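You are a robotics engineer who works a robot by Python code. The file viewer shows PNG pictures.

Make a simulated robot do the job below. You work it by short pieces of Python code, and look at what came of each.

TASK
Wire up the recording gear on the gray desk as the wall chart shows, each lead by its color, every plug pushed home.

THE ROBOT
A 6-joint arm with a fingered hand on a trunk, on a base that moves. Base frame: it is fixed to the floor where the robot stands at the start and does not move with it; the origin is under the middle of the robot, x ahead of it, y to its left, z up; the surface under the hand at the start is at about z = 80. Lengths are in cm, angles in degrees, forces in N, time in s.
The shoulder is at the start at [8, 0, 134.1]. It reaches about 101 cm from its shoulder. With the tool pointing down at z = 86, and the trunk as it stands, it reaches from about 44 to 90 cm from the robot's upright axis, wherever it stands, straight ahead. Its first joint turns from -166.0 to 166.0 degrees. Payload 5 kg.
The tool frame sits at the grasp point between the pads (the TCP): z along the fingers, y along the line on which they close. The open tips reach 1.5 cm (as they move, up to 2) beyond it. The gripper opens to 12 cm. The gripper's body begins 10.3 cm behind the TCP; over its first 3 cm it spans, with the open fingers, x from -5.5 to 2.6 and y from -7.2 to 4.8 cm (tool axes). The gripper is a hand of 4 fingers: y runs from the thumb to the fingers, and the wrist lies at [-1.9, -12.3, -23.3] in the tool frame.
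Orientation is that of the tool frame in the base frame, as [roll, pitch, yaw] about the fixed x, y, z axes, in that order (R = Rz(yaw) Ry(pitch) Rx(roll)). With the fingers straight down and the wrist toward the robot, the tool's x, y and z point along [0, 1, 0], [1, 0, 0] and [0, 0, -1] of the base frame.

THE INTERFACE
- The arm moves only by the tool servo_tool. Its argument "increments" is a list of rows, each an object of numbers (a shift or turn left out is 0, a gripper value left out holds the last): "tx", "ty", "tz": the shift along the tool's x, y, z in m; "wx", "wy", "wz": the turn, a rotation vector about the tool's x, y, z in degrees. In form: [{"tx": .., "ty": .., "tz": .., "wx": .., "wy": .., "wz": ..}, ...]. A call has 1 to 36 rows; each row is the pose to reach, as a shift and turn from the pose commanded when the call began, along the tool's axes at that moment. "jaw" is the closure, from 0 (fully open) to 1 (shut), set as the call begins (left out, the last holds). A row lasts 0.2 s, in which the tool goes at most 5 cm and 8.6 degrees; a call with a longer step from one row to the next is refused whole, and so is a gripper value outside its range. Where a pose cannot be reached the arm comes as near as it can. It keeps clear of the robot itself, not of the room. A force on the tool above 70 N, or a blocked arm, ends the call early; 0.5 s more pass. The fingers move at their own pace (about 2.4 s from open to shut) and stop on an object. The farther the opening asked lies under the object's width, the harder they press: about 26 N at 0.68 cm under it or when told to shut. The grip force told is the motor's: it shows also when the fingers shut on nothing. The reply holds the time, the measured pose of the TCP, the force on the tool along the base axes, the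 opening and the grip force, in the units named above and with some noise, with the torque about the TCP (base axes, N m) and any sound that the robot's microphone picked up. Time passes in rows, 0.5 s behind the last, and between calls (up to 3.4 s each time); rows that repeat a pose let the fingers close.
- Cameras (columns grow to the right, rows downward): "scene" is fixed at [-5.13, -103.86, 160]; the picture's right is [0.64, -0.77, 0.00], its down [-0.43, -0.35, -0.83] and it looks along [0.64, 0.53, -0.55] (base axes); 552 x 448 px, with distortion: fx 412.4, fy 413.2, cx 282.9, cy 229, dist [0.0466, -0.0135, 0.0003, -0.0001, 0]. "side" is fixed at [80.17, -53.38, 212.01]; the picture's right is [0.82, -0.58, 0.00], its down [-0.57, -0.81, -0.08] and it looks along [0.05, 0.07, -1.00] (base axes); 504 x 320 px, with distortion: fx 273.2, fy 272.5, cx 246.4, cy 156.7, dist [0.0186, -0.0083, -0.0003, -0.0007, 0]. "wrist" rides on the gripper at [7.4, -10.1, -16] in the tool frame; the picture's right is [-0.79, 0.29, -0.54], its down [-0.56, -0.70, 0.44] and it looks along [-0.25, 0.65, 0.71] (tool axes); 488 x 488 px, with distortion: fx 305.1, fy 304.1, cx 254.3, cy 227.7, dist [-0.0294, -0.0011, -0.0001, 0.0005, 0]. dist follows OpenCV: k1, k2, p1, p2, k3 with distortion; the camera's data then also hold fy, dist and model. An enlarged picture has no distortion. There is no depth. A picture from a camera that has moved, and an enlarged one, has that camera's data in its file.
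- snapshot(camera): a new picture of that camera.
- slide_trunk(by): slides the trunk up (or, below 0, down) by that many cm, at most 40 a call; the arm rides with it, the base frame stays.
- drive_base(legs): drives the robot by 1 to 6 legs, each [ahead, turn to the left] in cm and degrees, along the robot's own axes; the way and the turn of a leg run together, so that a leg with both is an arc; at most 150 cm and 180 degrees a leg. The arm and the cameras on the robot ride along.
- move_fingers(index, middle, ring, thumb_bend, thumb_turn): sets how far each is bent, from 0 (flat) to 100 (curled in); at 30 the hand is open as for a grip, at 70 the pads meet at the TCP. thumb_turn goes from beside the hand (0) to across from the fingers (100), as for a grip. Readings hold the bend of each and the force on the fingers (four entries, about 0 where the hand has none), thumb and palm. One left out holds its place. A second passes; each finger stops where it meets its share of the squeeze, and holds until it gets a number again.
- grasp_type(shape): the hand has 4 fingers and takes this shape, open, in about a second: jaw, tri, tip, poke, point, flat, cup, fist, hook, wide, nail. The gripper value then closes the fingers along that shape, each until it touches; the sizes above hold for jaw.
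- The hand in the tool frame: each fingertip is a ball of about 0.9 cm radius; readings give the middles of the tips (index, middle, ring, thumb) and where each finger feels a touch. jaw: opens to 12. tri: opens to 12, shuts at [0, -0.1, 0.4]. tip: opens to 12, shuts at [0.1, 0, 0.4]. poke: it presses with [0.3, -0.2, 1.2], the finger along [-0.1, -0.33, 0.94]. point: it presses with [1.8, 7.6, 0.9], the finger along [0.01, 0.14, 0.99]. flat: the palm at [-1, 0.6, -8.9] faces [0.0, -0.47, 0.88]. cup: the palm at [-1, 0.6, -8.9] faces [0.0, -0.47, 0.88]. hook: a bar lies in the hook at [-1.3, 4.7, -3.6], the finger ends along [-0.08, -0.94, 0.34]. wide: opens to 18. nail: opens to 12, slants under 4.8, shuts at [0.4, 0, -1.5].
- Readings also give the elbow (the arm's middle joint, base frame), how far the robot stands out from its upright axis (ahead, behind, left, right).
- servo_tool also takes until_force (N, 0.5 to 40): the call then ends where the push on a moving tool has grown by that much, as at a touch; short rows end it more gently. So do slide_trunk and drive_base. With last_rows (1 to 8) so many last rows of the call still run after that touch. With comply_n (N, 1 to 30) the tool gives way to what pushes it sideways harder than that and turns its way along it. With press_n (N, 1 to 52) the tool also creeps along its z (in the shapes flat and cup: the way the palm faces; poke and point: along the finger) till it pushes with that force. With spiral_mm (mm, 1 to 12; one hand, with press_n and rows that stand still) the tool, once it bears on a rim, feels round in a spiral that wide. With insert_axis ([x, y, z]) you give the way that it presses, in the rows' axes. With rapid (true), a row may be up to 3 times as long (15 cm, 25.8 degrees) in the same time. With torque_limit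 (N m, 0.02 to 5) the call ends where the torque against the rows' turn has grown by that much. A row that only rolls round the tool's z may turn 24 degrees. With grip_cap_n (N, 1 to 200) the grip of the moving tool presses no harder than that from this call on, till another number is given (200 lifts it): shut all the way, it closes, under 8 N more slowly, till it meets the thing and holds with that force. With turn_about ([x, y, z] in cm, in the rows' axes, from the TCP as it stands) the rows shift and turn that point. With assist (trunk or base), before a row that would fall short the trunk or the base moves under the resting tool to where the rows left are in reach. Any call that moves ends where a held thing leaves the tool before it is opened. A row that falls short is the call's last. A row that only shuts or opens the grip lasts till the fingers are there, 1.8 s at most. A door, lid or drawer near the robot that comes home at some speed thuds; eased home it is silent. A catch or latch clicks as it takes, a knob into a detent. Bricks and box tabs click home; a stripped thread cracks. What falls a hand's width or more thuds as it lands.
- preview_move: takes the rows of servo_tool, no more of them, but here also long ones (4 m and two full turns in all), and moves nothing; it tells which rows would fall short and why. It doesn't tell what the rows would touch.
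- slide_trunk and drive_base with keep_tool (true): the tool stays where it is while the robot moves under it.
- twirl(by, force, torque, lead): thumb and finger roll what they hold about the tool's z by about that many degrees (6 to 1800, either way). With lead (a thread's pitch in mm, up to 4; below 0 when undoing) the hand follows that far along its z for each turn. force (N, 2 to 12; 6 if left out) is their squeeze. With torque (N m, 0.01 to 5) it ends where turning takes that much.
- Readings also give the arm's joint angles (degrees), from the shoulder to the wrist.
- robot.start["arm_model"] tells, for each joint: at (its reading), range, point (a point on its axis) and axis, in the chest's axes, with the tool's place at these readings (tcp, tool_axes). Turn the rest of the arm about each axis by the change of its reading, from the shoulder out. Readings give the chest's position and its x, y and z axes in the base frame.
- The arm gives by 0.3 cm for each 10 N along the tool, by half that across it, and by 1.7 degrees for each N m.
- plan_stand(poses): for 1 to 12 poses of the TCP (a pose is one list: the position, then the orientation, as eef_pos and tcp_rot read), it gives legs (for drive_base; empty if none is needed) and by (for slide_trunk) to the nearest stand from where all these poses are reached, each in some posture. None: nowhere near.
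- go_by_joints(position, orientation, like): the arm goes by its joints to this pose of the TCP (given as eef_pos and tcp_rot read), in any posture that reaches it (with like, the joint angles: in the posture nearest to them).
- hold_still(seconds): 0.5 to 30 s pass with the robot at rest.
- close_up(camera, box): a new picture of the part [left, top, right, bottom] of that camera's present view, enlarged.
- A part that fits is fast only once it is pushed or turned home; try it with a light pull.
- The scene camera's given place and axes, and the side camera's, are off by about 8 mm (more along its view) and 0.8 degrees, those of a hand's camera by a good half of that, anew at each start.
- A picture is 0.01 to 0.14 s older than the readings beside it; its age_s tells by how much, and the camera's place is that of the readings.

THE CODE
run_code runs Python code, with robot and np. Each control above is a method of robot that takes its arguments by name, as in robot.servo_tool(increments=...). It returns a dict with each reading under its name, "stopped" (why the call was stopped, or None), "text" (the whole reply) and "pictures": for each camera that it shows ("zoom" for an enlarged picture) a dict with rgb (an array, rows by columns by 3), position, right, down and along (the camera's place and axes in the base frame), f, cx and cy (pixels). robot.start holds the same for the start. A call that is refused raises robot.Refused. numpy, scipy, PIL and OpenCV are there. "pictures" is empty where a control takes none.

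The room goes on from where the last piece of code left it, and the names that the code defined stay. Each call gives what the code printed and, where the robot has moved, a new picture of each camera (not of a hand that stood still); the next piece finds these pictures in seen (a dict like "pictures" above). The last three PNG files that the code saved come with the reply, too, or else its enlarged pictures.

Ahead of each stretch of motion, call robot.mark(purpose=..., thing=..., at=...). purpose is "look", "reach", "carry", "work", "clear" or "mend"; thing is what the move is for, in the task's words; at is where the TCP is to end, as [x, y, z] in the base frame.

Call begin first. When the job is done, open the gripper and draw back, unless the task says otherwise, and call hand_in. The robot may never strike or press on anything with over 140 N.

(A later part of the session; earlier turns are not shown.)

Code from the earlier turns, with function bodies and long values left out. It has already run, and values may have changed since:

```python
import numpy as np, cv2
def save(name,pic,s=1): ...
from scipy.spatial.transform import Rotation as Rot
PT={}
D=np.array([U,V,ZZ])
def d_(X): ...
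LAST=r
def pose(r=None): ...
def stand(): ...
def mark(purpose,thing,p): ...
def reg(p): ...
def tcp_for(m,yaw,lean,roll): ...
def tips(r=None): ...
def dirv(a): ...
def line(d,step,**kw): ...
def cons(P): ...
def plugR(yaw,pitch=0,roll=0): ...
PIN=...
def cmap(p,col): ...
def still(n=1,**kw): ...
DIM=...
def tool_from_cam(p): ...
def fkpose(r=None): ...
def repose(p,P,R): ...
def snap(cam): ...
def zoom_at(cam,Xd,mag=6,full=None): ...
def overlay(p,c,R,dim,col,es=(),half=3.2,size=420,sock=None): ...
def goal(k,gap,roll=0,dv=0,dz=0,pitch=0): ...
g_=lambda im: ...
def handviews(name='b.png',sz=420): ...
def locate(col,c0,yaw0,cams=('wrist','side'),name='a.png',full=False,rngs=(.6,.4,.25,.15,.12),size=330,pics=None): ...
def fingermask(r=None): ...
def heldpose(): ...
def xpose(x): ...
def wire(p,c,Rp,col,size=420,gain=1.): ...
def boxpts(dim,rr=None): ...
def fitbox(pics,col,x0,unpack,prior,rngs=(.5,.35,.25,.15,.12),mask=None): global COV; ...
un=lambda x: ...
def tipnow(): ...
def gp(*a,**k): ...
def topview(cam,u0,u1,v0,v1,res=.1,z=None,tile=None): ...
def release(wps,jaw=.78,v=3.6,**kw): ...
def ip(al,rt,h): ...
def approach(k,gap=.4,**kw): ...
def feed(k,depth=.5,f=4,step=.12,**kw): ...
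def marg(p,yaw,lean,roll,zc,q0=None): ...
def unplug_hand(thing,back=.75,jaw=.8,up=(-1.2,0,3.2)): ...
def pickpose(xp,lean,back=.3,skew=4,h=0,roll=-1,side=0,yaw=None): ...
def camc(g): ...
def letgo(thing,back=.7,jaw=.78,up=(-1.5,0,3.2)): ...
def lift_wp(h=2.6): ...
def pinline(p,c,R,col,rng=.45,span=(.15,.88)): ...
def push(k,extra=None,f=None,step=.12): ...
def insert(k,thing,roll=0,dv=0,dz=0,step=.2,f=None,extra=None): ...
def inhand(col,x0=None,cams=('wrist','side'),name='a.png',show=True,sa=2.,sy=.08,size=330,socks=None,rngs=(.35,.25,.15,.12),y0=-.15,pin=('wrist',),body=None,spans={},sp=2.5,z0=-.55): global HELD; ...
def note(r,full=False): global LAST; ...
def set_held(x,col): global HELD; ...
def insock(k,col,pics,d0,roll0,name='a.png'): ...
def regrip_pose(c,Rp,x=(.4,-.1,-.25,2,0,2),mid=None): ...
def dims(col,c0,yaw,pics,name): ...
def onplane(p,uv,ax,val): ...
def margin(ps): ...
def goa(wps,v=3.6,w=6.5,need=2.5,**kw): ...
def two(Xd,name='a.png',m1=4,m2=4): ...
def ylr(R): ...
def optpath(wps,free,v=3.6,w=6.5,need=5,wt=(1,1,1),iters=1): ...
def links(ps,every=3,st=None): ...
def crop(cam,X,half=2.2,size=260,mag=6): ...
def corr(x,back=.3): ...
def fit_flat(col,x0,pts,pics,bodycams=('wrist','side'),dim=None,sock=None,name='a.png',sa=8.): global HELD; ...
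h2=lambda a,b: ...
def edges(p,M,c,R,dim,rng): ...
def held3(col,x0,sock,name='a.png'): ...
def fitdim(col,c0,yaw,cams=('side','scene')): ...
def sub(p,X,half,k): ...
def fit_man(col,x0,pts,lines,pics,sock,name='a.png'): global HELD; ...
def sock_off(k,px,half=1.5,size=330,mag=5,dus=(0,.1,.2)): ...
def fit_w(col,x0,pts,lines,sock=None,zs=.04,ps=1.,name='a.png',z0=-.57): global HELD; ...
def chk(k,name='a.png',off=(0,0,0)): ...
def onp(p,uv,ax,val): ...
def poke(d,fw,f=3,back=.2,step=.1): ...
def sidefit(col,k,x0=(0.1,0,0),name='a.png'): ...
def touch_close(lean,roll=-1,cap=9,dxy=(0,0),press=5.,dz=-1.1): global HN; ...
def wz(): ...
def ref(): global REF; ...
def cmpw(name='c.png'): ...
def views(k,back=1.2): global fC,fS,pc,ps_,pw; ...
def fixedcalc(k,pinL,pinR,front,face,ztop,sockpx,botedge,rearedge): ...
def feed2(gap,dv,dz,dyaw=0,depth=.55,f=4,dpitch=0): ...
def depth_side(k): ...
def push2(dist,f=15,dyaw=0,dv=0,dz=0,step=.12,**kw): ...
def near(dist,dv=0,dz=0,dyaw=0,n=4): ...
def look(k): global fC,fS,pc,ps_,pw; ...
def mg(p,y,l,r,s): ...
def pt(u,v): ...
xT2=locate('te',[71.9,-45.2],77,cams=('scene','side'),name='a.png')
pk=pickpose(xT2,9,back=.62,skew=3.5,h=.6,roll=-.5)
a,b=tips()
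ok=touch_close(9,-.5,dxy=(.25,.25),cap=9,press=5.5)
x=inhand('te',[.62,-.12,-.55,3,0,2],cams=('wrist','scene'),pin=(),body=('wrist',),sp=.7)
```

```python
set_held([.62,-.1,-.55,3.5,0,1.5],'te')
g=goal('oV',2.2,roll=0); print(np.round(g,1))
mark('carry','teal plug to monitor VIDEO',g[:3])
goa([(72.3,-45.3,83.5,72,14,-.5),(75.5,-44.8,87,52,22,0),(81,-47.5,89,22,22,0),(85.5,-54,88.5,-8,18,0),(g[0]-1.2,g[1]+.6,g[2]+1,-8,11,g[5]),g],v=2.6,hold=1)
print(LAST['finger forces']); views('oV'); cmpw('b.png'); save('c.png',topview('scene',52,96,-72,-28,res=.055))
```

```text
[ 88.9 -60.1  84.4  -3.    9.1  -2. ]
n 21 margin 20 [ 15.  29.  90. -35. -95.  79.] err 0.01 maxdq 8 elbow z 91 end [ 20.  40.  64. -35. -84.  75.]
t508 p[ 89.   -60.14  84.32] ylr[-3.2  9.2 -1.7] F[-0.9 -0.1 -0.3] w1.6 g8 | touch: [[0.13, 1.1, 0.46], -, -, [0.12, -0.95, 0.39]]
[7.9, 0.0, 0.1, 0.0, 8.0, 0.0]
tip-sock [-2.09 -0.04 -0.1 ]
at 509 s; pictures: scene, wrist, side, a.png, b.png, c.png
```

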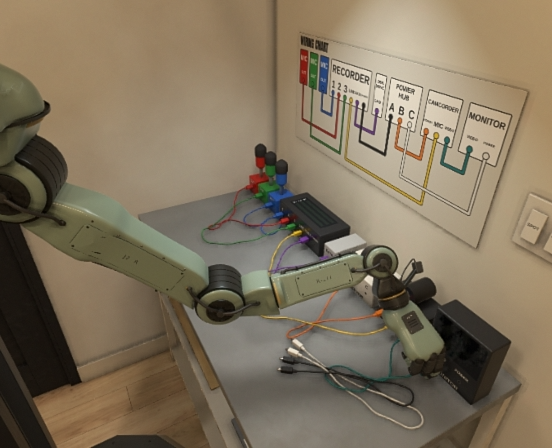

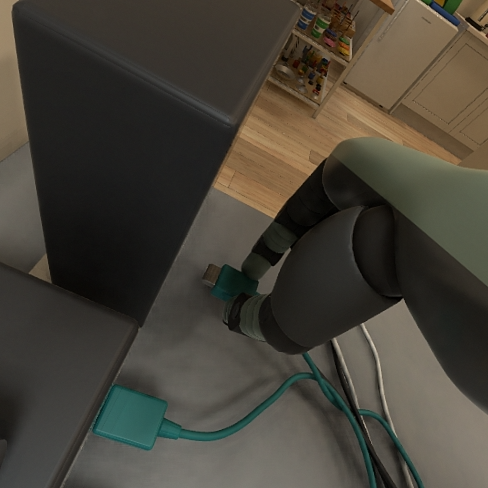

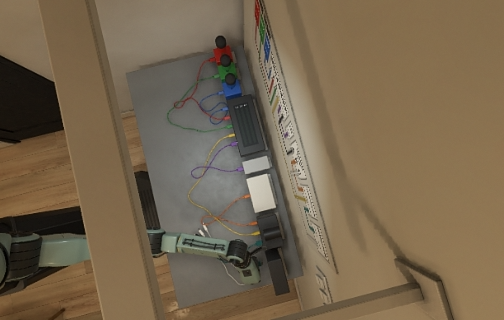

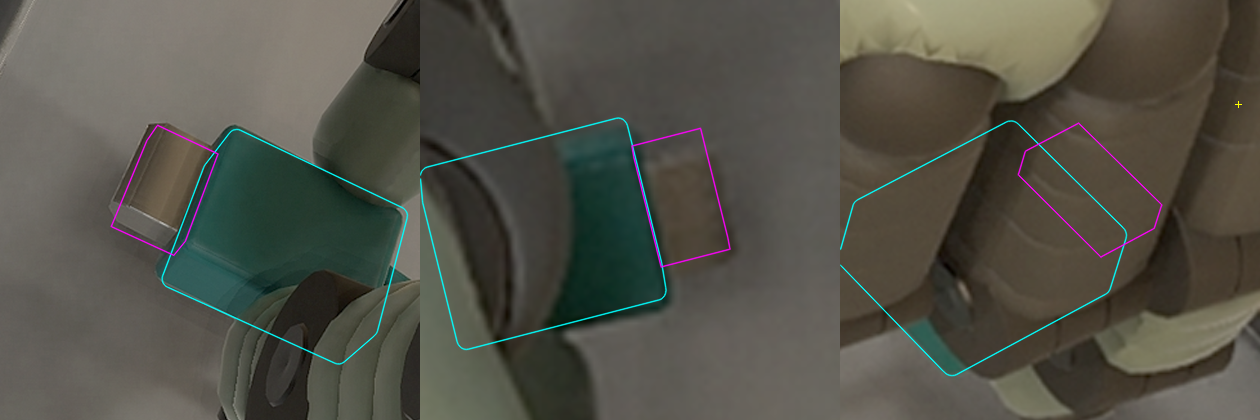

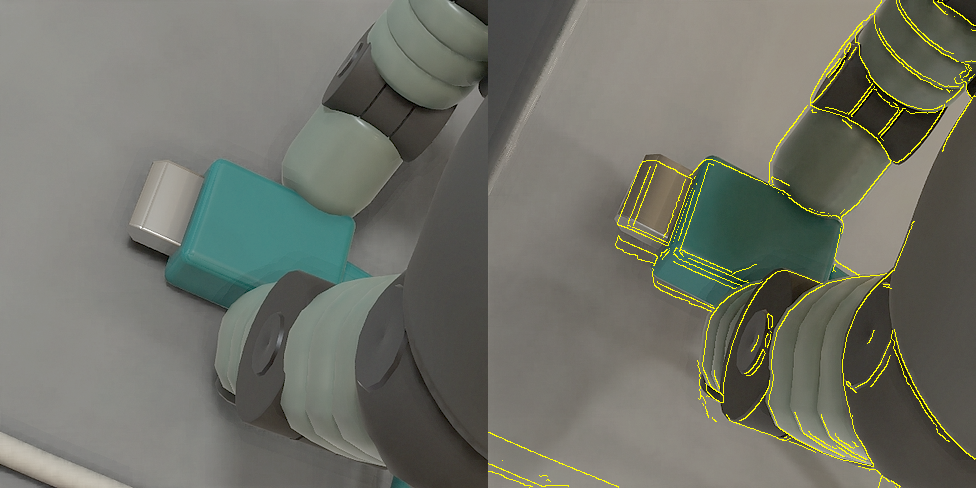

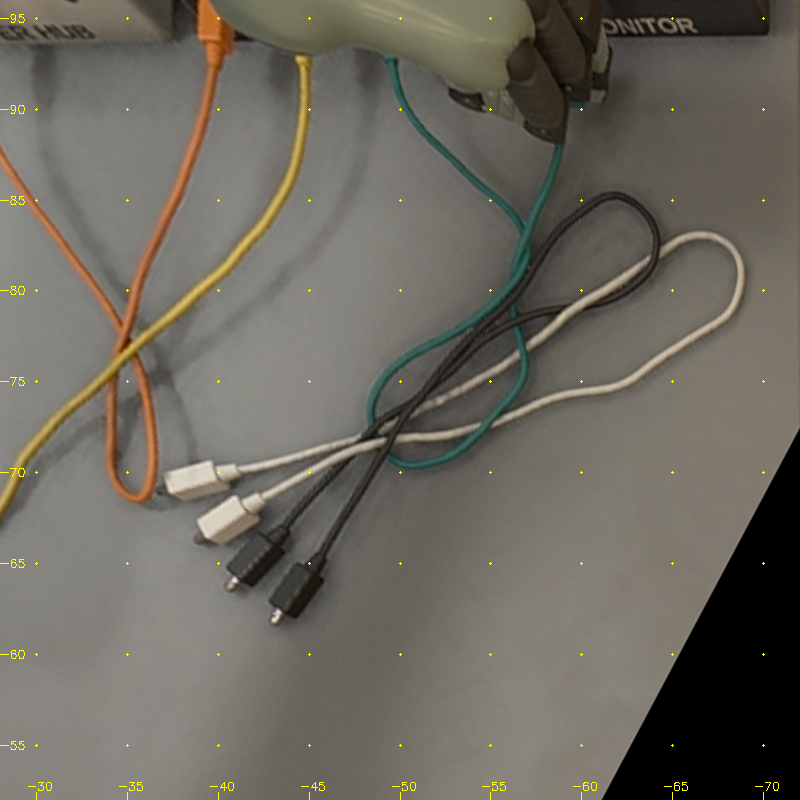

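```python
import inspect
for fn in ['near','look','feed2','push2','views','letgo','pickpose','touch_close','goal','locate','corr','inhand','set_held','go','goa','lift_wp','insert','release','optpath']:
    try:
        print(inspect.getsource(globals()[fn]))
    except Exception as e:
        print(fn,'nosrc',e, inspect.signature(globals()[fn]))
print(pose(), ylr())
```

```text
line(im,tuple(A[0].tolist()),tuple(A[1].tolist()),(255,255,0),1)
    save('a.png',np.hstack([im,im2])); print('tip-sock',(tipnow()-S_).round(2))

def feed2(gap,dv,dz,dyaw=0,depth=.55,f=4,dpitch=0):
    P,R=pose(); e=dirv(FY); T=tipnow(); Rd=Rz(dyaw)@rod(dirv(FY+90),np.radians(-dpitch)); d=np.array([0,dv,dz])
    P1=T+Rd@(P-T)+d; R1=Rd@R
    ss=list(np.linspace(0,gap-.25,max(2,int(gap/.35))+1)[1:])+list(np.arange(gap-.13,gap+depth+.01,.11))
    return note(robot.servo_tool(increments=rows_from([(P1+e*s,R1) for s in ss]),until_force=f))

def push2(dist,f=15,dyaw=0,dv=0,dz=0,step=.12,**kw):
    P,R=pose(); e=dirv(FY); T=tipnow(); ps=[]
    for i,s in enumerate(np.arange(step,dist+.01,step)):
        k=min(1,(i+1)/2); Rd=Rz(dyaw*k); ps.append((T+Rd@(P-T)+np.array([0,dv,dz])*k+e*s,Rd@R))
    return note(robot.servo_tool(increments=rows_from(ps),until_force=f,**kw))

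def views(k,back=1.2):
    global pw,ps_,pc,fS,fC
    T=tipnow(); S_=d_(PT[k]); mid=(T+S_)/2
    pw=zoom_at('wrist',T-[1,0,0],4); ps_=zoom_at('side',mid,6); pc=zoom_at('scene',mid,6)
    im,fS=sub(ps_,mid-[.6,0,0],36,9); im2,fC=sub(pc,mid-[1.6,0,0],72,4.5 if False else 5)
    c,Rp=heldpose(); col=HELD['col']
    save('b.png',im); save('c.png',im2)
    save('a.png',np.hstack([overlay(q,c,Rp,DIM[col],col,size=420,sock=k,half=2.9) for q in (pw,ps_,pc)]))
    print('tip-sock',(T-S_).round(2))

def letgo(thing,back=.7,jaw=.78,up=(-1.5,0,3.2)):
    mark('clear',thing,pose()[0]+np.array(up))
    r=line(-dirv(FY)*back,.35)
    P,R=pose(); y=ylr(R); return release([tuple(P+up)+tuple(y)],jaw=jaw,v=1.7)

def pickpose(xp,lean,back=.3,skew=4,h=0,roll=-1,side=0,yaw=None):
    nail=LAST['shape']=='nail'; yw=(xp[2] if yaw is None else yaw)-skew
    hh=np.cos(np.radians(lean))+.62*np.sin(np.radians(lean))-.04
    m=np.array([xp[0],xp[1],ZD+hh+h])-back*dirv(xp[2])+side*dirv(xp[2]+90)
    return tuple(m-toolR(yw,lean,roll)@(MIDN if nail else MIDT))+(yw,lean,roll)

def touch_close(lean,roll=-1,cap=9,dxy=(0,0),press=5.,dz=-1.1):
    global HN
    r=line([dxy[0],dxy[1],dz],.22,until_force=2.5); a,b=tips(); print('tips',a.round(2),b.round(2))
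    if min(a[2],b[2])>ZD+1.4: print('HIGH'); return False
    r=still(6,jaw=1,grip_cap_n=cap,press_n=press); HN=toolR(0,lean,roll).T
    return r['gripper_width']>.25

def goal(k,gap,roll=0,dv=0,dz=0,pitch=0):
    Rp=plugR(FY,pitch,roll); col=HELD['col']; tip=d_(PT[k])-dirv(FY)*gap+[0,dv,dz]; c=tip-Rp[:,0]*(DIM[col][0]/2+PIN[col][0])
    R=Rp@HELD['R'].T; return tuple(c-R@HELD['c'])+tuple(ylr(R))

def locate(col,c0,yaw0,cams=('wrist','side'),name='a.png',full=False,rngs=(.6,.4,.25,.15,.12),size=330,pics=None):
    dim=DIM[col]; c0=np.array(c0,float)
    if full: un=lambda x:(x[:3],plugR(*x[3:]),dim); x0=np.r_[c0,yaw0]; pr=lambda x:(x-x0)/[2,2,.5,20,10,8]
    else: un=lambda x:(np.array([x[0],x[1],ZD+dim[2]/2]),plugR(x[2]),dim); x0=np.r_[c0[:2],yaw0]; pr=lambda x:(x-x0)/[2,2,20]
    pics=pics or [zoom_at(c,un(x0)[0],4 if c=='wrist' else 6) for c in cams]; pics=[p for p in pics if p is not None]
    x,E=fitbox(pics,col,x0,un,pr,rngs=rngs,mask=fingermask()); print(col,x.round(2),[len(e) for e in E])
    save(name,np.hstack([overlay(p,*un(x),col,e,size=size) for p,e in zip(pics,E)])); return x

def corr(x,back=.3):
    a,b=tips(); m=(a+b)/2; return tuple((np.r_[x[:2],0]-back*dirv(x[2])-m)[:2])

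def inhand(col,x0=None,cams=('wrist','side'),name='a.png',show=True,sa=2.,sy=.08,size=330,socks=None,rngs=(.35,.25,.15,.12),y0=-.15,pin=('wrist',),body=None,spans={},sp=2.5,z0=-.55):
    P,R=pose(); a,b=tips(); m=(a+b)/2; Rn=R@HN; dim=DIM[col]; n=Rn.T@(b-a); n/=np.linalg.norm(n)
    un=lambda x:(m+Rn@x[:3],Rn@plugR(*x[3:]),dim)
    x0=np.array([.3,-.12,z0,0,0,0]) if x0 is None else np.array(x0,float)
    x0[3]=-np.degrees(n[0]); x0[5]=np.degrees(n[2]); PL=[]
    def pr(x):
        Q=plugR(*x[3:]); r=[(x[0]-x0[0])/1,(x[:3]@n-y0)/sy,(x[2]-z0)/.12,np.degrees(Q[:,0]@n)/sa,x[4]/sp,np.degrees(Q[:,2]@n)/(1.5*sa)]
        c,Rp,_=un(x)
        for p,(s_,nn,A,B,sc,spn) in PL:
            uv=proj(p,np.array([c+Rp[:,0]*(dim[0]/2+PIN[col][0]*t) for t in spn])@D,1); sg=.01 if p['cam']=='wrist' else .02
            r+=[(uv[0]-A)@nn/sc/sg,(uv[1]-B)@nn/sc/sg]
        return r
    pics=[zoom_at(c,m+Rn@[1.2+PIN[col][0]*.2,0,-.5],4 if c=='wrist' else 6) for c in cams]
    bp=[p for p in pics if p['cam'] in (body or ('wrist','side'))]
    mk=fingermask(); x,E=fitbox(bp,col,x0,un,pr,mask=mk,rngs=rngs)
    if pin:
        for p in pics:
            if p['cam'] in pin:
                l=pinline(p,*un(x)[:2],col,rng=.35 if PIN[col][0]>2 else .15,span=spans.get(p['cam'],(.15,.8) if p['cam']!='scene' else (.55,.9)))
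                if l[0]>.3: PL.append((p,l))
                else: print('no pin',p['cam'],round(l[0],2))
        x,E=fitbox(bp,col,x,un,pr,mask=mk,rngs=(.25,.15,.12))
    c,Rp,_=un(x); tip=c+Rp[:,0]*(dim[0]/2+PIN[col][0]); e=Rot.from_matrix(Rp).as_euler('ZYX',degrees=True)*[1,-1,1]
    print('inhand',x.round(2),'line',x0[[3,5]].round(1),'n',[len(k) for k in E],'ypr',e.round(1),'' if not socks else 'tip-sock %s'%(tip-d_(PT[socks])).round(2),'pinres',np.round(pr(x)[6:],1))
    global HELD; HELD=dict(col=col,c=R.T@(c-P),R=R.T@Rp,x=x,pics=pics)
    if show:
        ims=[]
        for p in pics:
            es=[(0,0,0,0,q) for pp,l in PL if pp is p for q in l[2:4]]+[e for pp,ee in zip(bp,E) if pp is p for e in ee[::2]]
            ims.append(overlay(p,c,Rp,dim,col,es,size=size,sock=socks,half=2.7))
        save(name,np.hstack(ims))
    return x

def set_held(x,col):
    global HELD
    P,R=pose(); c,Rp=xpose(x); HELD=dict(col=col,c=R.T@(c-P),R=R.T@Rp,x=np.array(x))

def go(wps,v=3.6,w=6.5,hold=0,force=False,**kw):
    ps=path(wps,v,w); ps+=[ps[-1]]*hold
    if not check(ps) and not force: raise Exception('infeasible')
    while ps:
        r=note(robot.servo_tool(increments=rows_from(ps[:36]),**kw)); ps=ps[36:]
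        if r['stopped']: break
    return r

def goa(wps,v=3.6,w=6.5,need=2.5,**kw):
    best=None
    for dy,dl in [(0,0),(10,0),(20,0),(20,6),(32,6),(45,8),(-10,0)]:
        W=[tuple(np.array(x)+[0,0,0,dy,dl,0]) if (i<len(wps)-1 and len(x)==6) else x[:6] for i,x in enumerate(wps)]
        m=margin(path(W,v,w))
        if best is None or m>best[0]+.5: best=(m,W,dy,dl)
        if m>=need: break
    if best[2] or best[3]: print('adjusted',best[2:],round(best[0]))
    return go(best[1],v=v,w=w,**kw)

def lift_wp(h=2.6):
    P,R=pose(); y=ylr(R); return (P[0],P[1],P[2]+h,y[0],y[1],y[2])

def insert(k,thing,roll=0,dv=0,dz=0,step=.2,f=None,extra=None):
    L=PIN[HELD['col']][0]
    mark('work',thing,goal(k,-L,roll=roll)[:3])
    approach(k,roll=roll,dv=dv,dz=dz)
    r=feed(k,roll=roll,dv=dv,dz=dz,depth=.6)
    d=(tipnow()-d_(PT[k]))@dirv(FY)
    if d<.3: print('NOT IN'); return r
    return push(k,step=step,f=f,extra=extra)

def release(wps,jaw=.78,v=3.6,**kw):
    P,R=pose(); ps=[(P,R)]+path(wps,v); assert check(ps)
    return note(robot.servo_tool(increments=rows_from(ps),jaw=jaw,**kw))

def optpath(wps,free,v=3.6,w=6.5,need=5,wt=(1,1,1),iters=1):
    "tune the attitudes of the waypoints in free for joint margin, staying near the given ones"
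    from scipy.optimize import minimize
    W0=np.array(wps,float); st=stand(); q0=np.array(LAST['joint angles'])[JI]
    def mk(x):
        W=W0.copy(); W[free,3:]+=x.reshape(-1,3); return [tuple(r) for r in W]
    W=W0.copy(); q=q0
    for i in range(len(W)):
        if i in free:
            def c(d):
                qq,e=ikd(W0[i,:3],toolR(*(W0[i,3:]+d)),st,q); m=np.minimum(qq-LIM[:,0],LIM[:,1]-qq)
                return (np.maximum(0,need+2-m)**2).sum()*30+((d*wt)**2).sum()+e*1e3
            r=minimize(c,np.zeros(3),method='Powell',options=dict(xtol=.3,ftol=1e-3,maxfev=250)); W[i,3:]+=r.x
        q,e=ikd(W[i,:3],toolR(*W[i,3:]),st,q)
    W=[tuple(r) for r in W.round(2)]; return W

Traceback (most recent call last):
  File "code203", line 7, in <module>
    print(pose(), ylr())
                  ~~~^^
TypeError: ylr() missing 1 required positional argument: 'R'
at 509 s; pictures: none, as the robot has not moved
```

```python
P,R=pose(); print(P, ylr(R)); print(DIM,PIN)
```

```text
[ 89.   -60.14  84.32] [-3.16  9.2  -1.68]
{'or': (2.75, 1.17, 1.17), 'wh': (2.75, 1.17, 1.17), 'bk': (2.75, 1.17, 1.17), 'red': (2.75, 1.42, 1.42), 'bl': (2.75, 1.42, 1.42), 'gr': (2.75, 1.42, 1.42), 'ye': (2.7, 1.13, 1.15), 'pu': (2.74, 1.7, 1.18), 'te': (2.72, 2.0, 1.2)} {'or': (1.0, 0.55, 0.55), 'wh': (1.0, 0.55, 0.55), 'bk': (1.0, 0.55, 0.55), 'red': (3, 0.635, 0.635), 'bl': (3, 0.635, 0.635), 'gr': (3, 0.635, 0.635), 'ye': (1.5, 0.35, 0.35), 'pu': (0.9, 1.2, 0.45), 'te': (0.9, 1.4, 0.45)}
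at 509 s; pictures: none, as the robot has not moved
```

```python
print(tipnow()-d_(PT['oV']))
c,Rp=heldpose(); print(Rot.from_matrix(Rp).as_euler('ZYX',degrees=True))
mark('work','teal lead plug into monitor video socket',np.array(pose()[0])+[3,0.15,0.1])
near(1.7,dv=.18,dz=.1,dyaw=0.5)
look('oV')
```

```text
[-2.09 -0.04 -0.1 ]
[ 0.35 -0.13  0.31]
t510 p[ 90.67 -59.82  84.42] ylr[-2.8  9.1 -1.7] F[ 1.  -0.4 -0.8] w1.6 g9 | touch: [[0.04, 1.06, 0.46], -, -, [0.08, -0.94, 0.48]]
tip-sock [-0.42  0.3  -0.01]
at 512 s; pictures: scene, wrist, side, a.png
```

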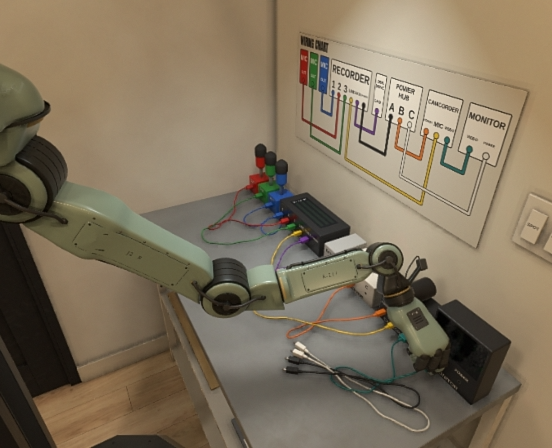

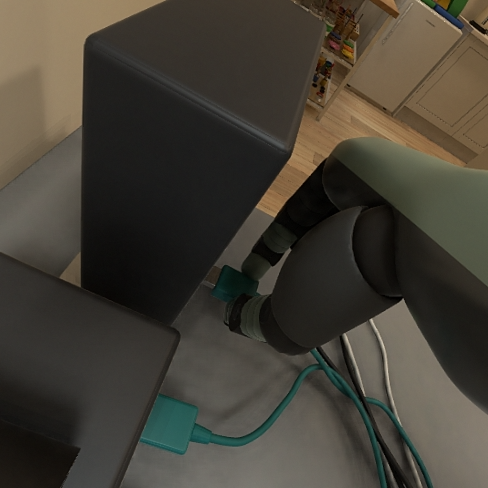

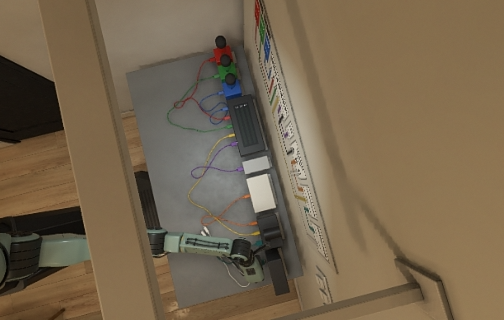

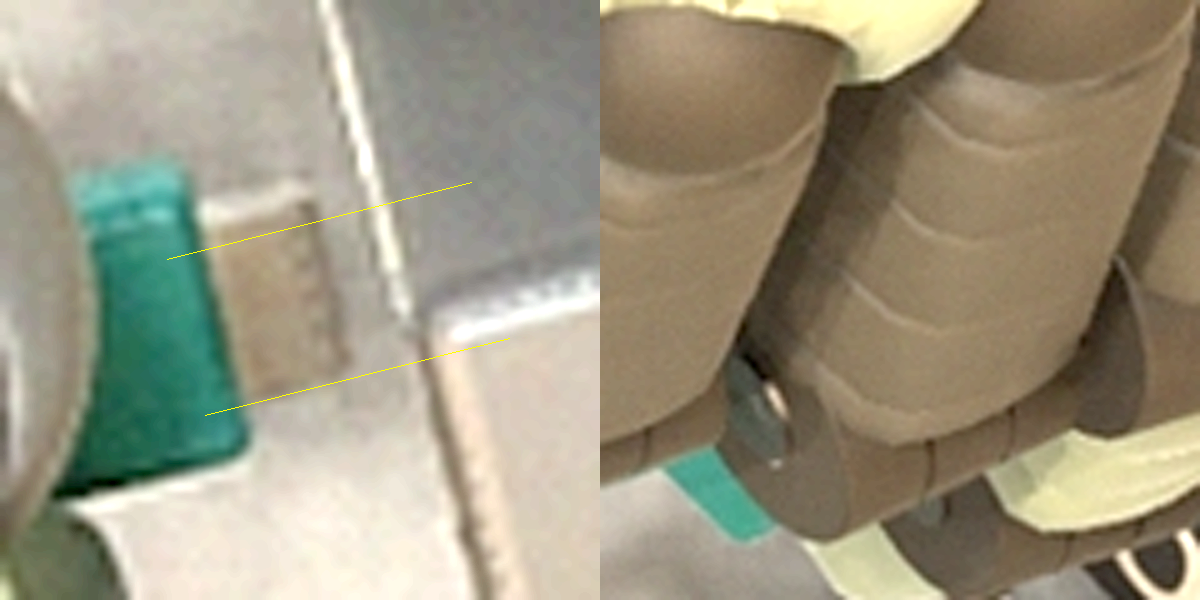

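```python
r=feed2(.45,-.14,0.0,f=4.5,depth=.6)
print(tipnow()-d_(PT['oV']))
look('oV')
```

```text
t516 p[ 91.21 -60.11  84.35] ylr[-2.8  9.1 -1.7] F[-2.4 -0.8  0.7] w1.7 g9 STOP:force | touch: [[0.13, 1.11, 0.37], -, -, [-0.06, -1.03, 0.36]]
[ 0.11  0.01 -0.08]
tip-sock [ 0.11  0.01 -0.08]
at 516 s; pictures: scene, wrist, side, a.png
```

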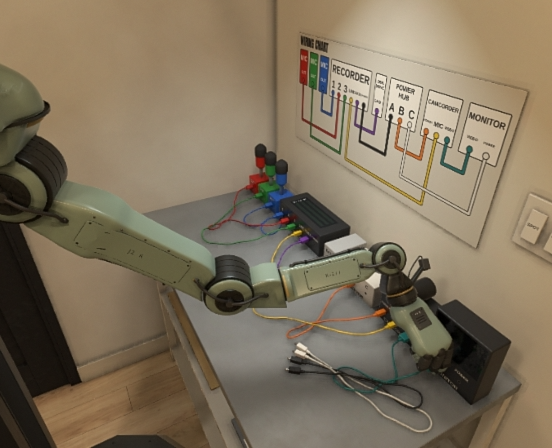

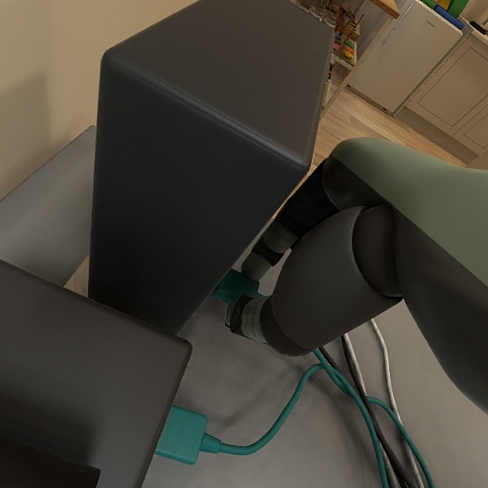

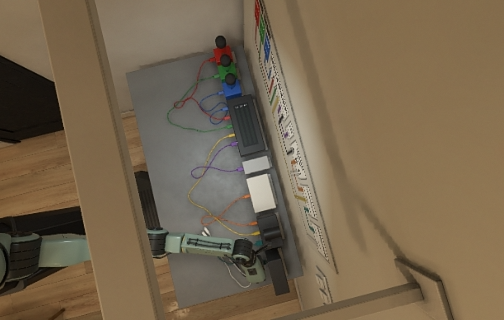

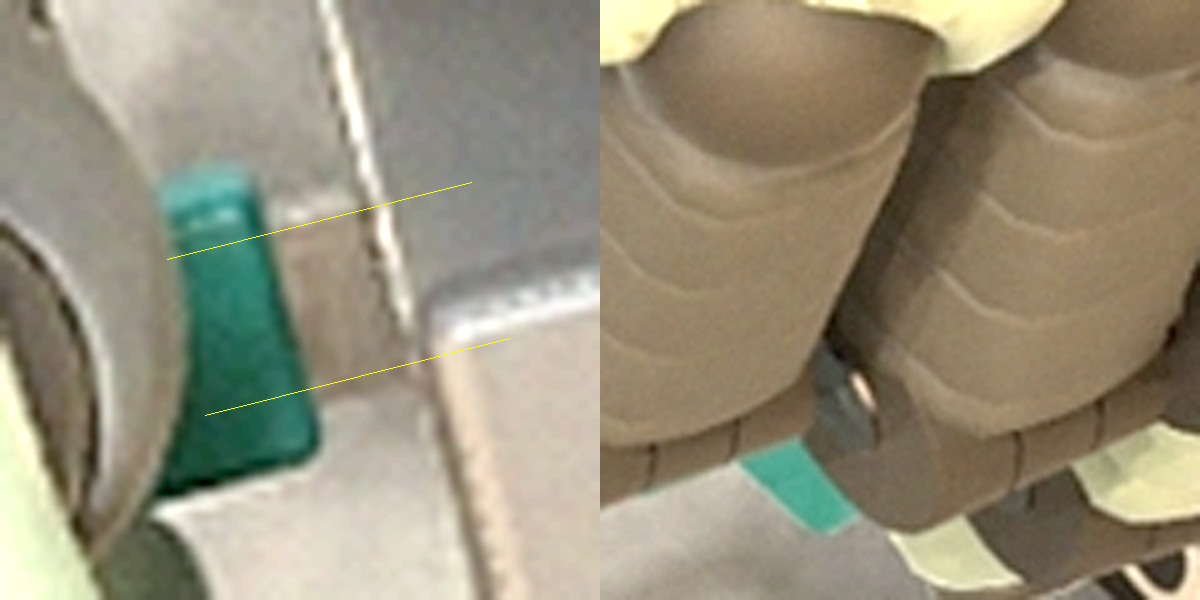

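```python
S_=d_(PT['oV'])
a=crop('wrist',S_-[.8,0,0],half=2.2,size=520); b=crop('side',S_-[.5,0,0],half=2.2,size=520)
a=(255*(a/255.)**.7).astype(np.uint8)
save('a.png',np.hstack([a,b]))
```

```text
at 516 s; pictures: a.png
```

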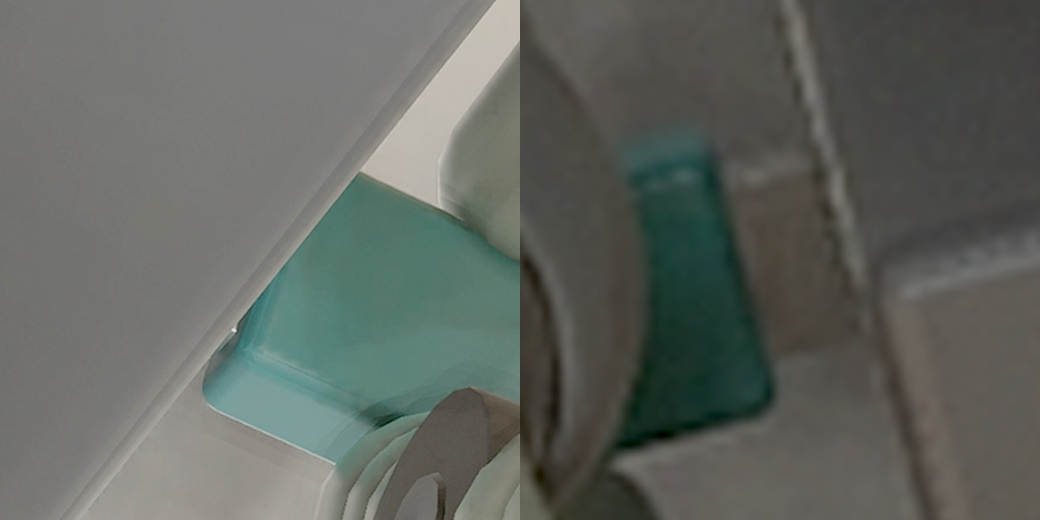

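```python
H0=dict(HELD)
cmpw('c.png')
x=inhand('te',x0=H0['x'],socks='oV',pin=('side',),size=450)
print(d_(PT['oV']), d_(PT['cV']), d_(PT['oP']))
print(D@np.array(snap('side')['position']))
```

```text
inhand [ 0.67 -0.14 -0.76  1.22 -3.3   1.18] line [3.5 1.1] n [43, 41] ypr [-1.6 -3.2 -0. ] tip-sock [ 0.06 -0.07 -0.3 ] pinres [2.1 0. ]
[ 94.12 -60.28  83.45] [ 94.16 -51.37  83.5 ] [ 94.17 -66.28  83.45]
[ 93.94 -21.24 212.01]
at 516 s; pictures: c.png, a.png
```

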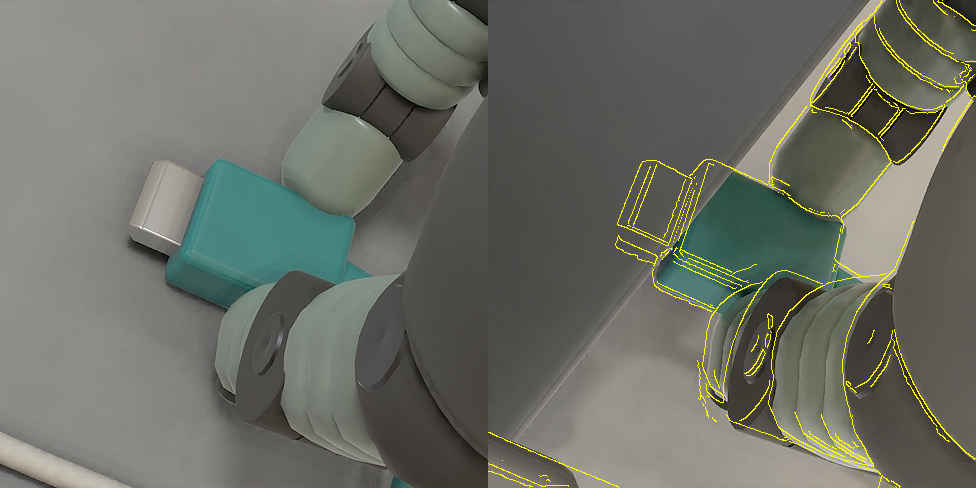

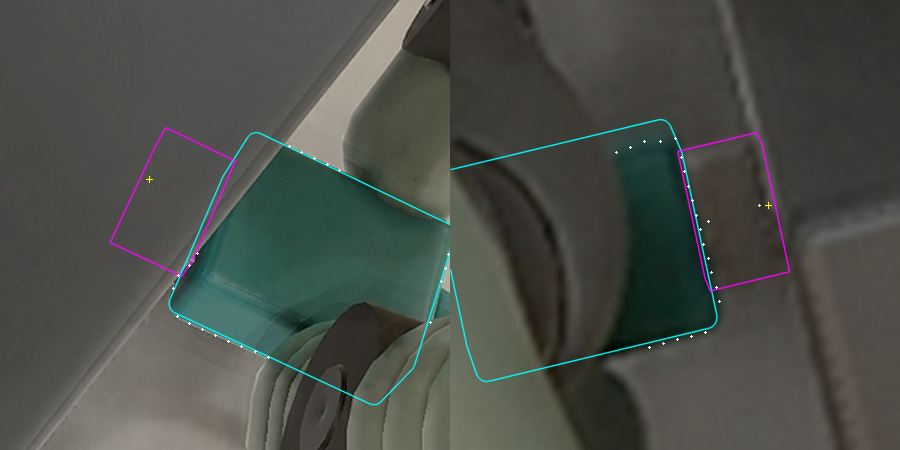

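```python
HELD=H0
r=note(robot.hold_still(seconds=1.5),full=True)
print(D@np.array(r['wrist_torque']) if 'wrist_torque' in r else r.keys())
```

```text
t517 p[ 91.2  -60.1   84.36] ylr[-2.8  9.1 -1.7] F[-2.5  0.4  0.1] w1.7 g8 | time_s: 517.0 | eef_pos: [63.73, -88.7, 84.36] | tcp_rot: [178.3, -9.1, -23.4] | ft_force: [-2.2, 1.3, 0.1] | mean force: [-2.94, 0.82, 0.22] | wrist_torque: [0.0, 0.01, -0.02] | gripper_width: 1.72 | gripper_force: 8.5 | shape: tip | bend: [64.0, 100.0, 100.0, 65.0, 100.0] | finger forces: [7.9, 0.1, 0.0, 0.1, 7.9, 0.0] | fingertips: [[0.25, 1.73, 0.48], [-1.08, -0.14, -6.9], [-3.36, -0.49, -7.8], [-0.1, -1.81, 0.26]] | touch: [[0.09, 1.15, 0.49], -, -, [-0.06, -1.03, 0.44]] | joint angles: [19.6, 43.6, 0.0, 57.0, -35.2, -81.9, 76.9] | elbow: [37.47, -53.06, 104.14] | trunk travel left (down, up): [-59.0, 25.0] | robot x, y, heading: [5.63, -30.74, -19.4] | stands out: [81.0, 29.6, 33.8, 40.1] | chest position: [5.62, -31.07, 131.03] | chest axes: [[0.9438, -0.3305, 0.0003], [0.3305, 0.9438, 0.0001], [-0.0003, 0.0, 1.0]]
[-0.    0.01 -0.02]
at 517 s; pictures: scene, wrist, side
```

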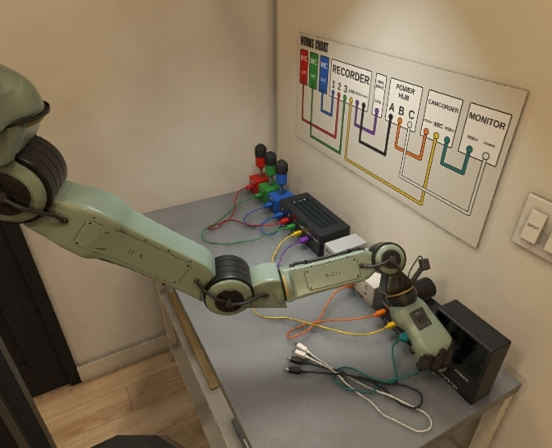

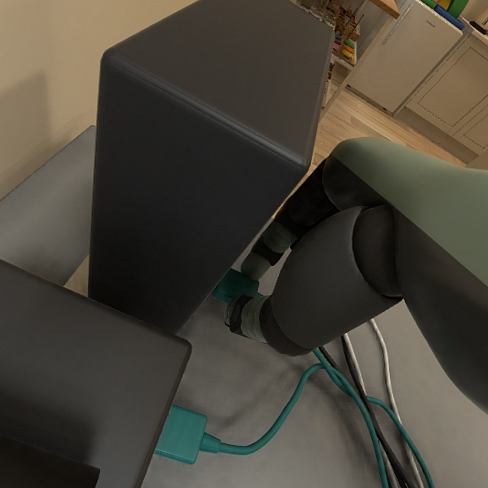

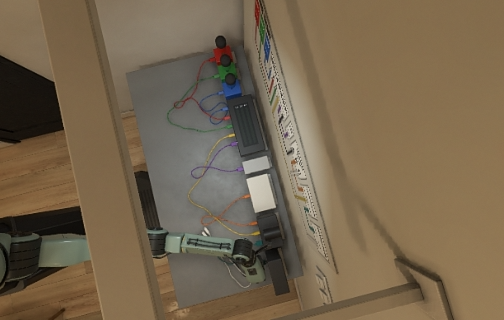

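```python
r=poke((.13,.07),.55,f=4.5)
print(tipnow()-d_(PT['oV']))
look('oV')
```

```text
t519 p[ 91.27 -60.    84.48] ylr[-2.9  9.  -1.8] F[-2.5 -0.4  0.2] w1.7 g8 STOP:force | touch: [[0.21, 1.13, 0.56], -, -, [0.07, -1.02, 0.39]]
[0.18 0.11 0.05]
tip-sock [0.18 0.11 0.05]
at 519 s; pictures: scene, wrist, side, a.png
```

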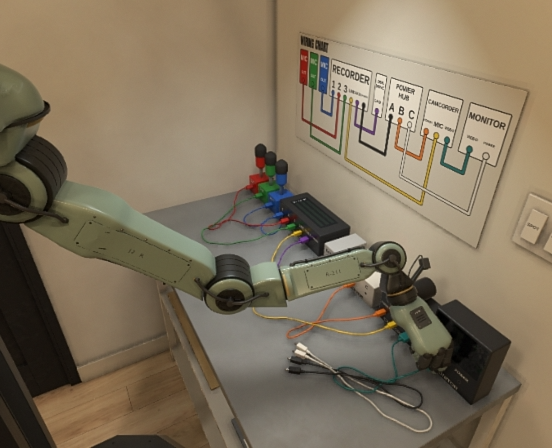

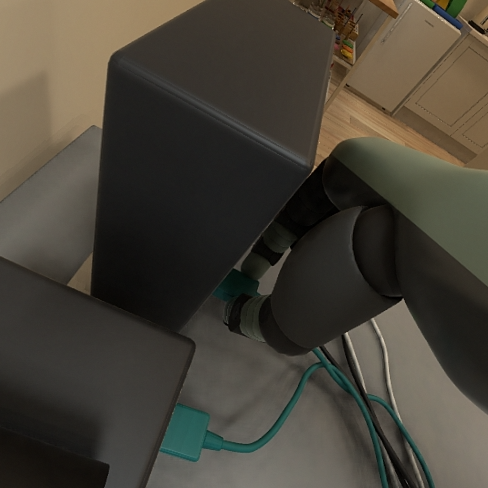

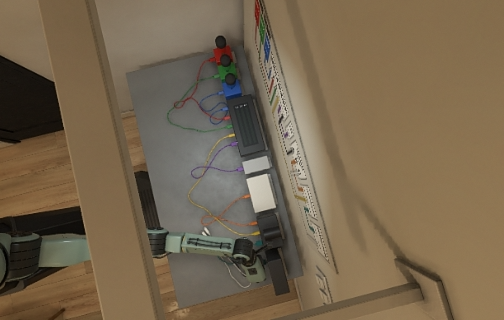

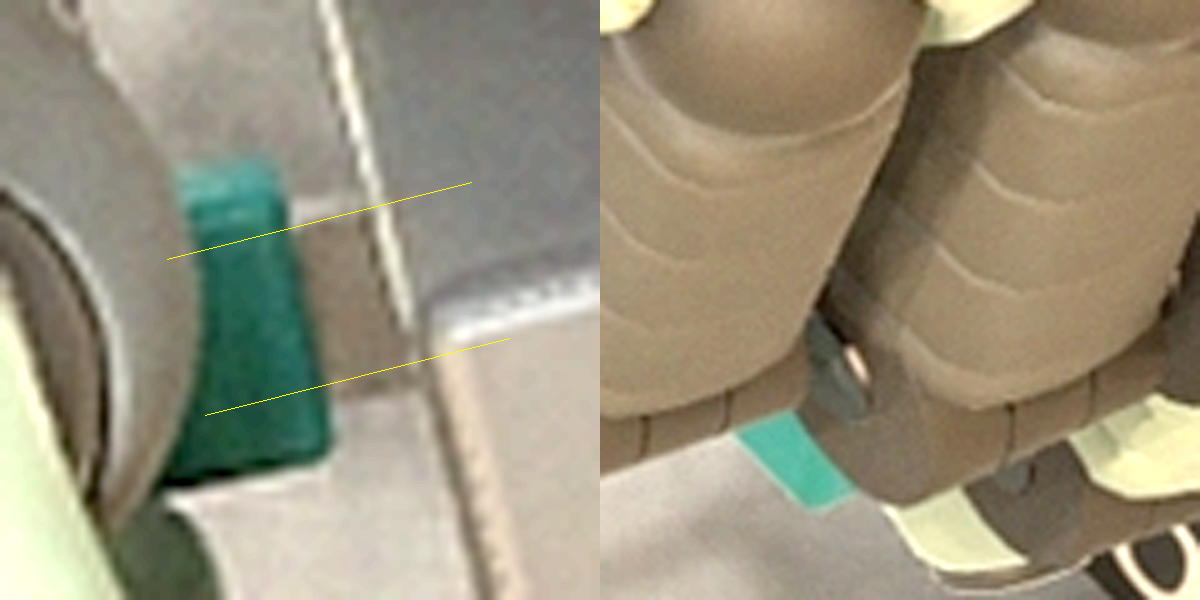

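```python
r=push2(1.3,f=14,dv=-.08,grip_cap_n=200)
print(tipnow()-d_(PT['oV']))
look('oV')
```

```text
t522 p[ 92.17 -59.94  84.49] ylr[-2.7  8.9 -1.9] F[-9.8 -0.7  1.5] w1.6 g26 | touch: [[0.12, 1.16, 0.46], -, -, [-0.16, -0.98, 0.3]] | heard: snap
[1.07 0.18 0.05]
tip-sock [1.07 0.18 0.05]
at 522 s; pictures: scene, wrist, side, a.png
```

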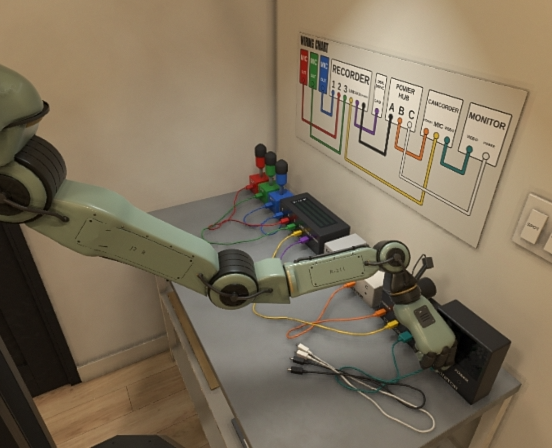

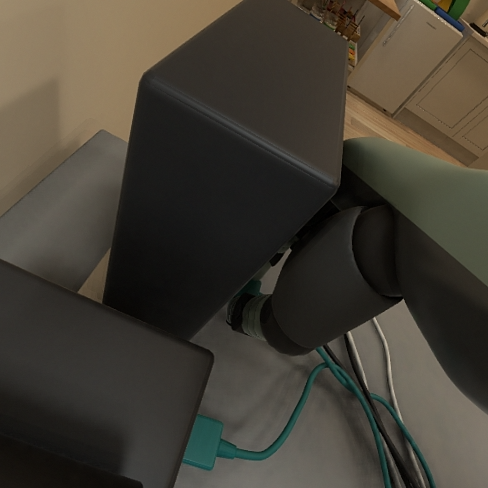

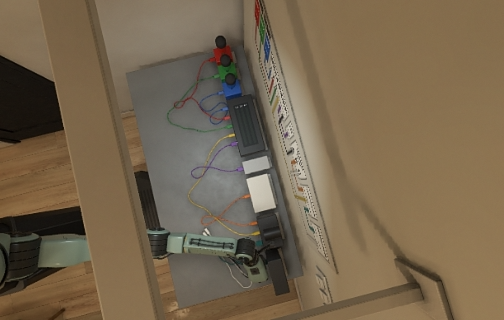

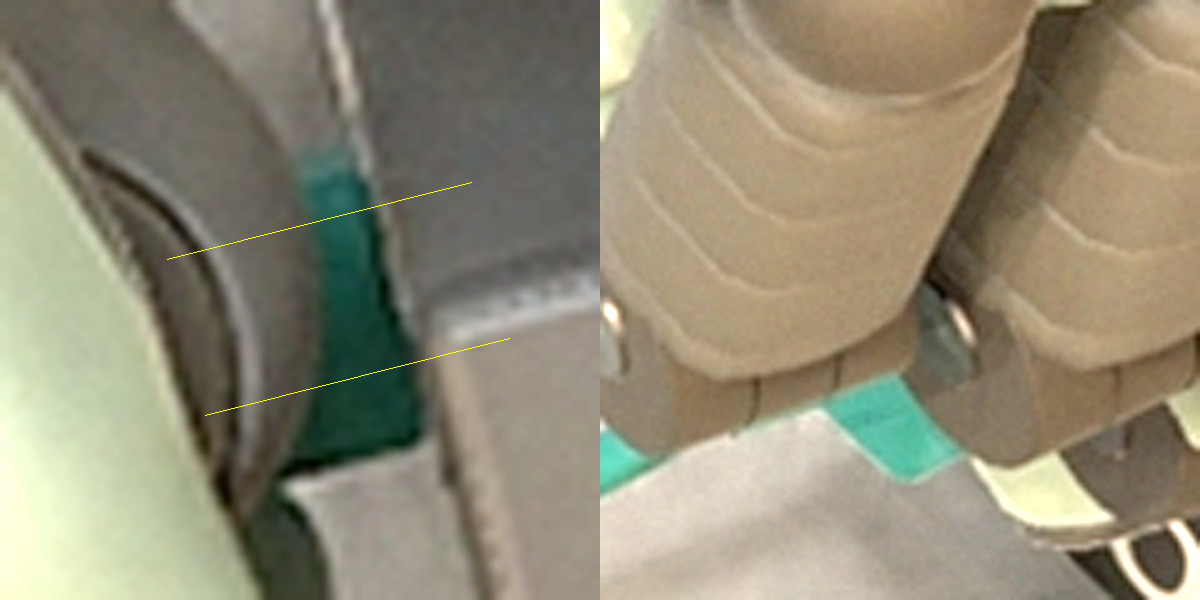

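```python
a=topview('scene',58,76,-52,-32,res=.03); b=topview('side',58,76,-52,-32,res=.03)
save('a.png',np.hstack([a,b]))
save('b.png',topview('scene',56,96,-74,-28,res=.05))
save('c.png',g_(zoom_at('scene',[67,-42,80.5],6)['rgb']))
```

```text
at 522 s; pictures: a.png, b.png, c.png
```

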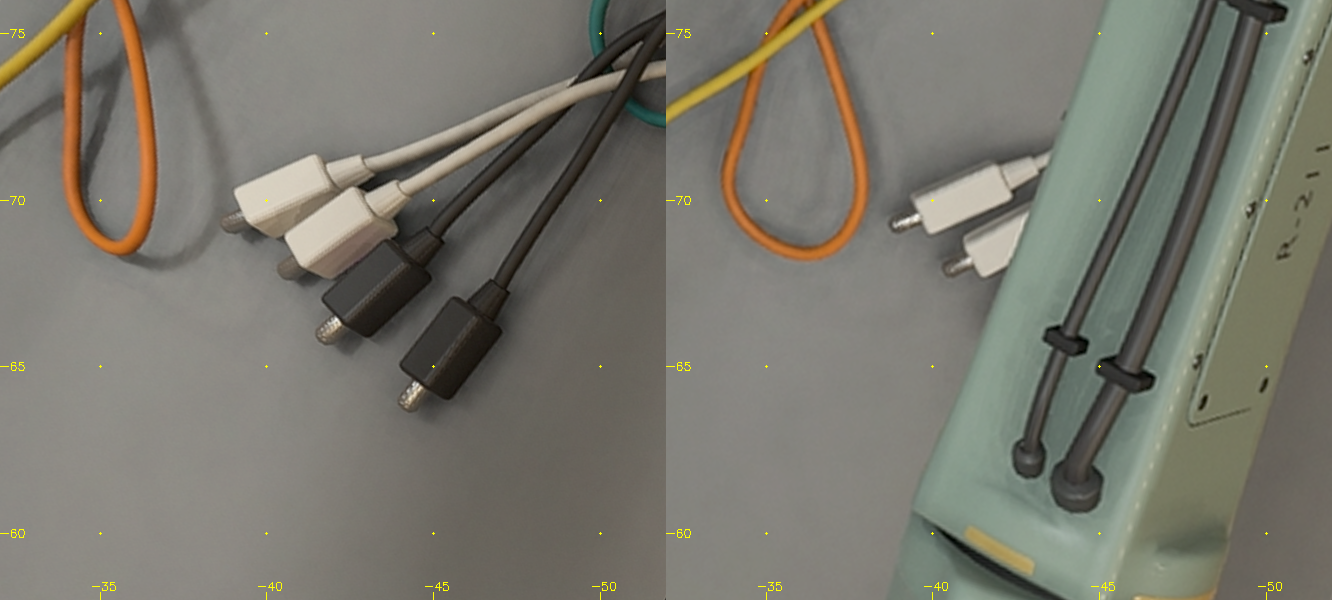

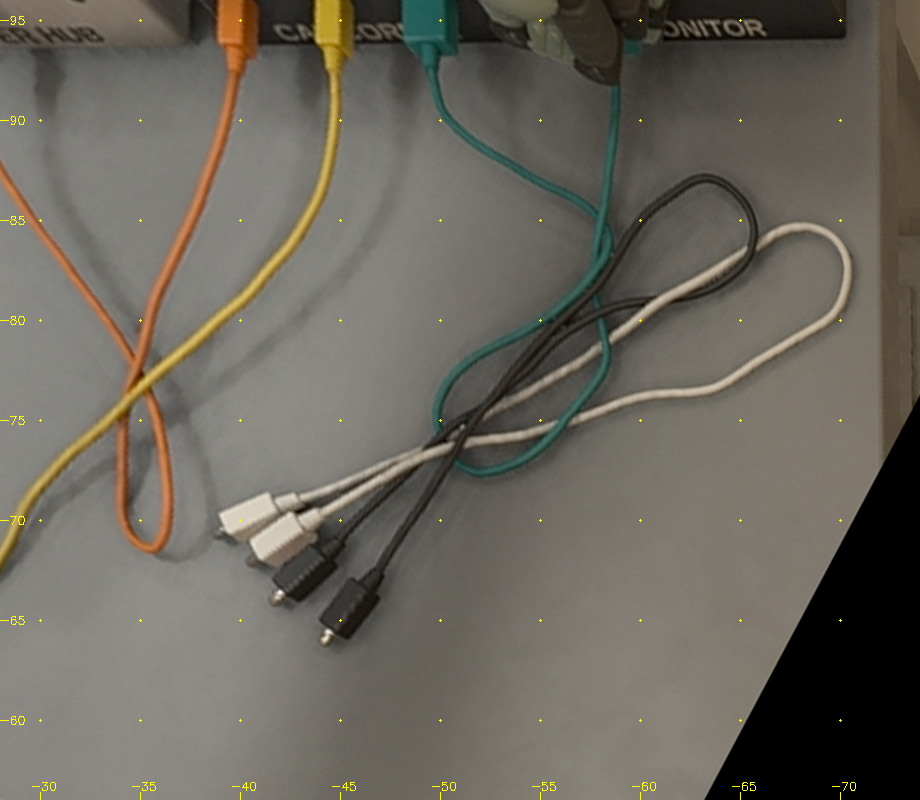

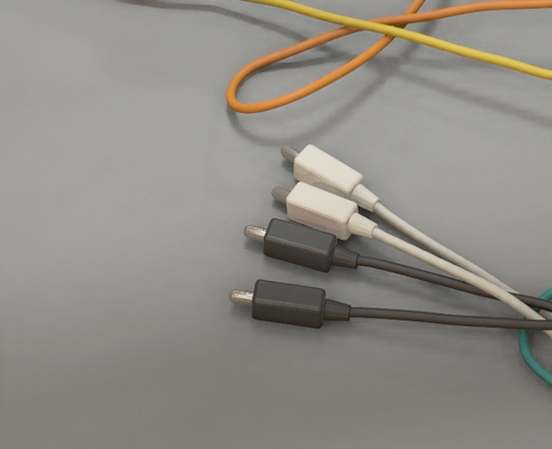

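```python
xK2=locate('bk',[65.5,-45.6],142,cams=('scene',),name='a.png')
xK1=locate('bk',[67.4,-43.3],134,cams=('scene',),name='b.png')
xW1=locate('wh',[70.2,-40.7],113,cams=('scene','side'),name='c.png')
st=stand(); print(st)
for dz in (0,5,10,15):
    s=list(st); s[3]+=dz
    out=[]
    for x in (xK2,xW1):
        p=pickpose(x,6); out.append(mg(np.array(p[:3]),*p[3:],s))
    for k in ('hA','hC','rP','oP'):
        S_=d_(PT[k]); out.append(k+' '+mg(S_+[-2.8,0,.85],-4,6,-1,s))
    print(dz,out)
```

```text
bk [ 65.53 -45.57 140.8 ] [51]
bk [ 67.1  -43.58 130.03] [48]
wh [ 70.11 -40.86 113.75] [50, 77]
(np.float64(16.410756392095177), np.float64(-27.000547672951143), np.float64(1.6225400224997124), np.float64(131.01))
0 ['2(98,-112)', '19(108,-95)', 'hA 9(57,-105)', 'hC 13(63,-101)', 'rP 13(27,-101)', 'oP 37(39,-76)']
5 ['8(92,-106)', '26(102,-88)', 'hA 16(49,-98)', 'hC 19(55,-95)', 'rP --', 'oP 22(24,-66)']
10 ['14(85,-100)', '33(95,-81)', 'hA 24(37,-90)', 'hC 26(45,-88)', 'rP --', 'oP --']
15 ['20(76,-94)', '40(87,-74)', 'hA --', 'hC 25(27,-77)', 'rP --', 'oP --']
at 522 s; pictures: a.png, b.png, c.png
```

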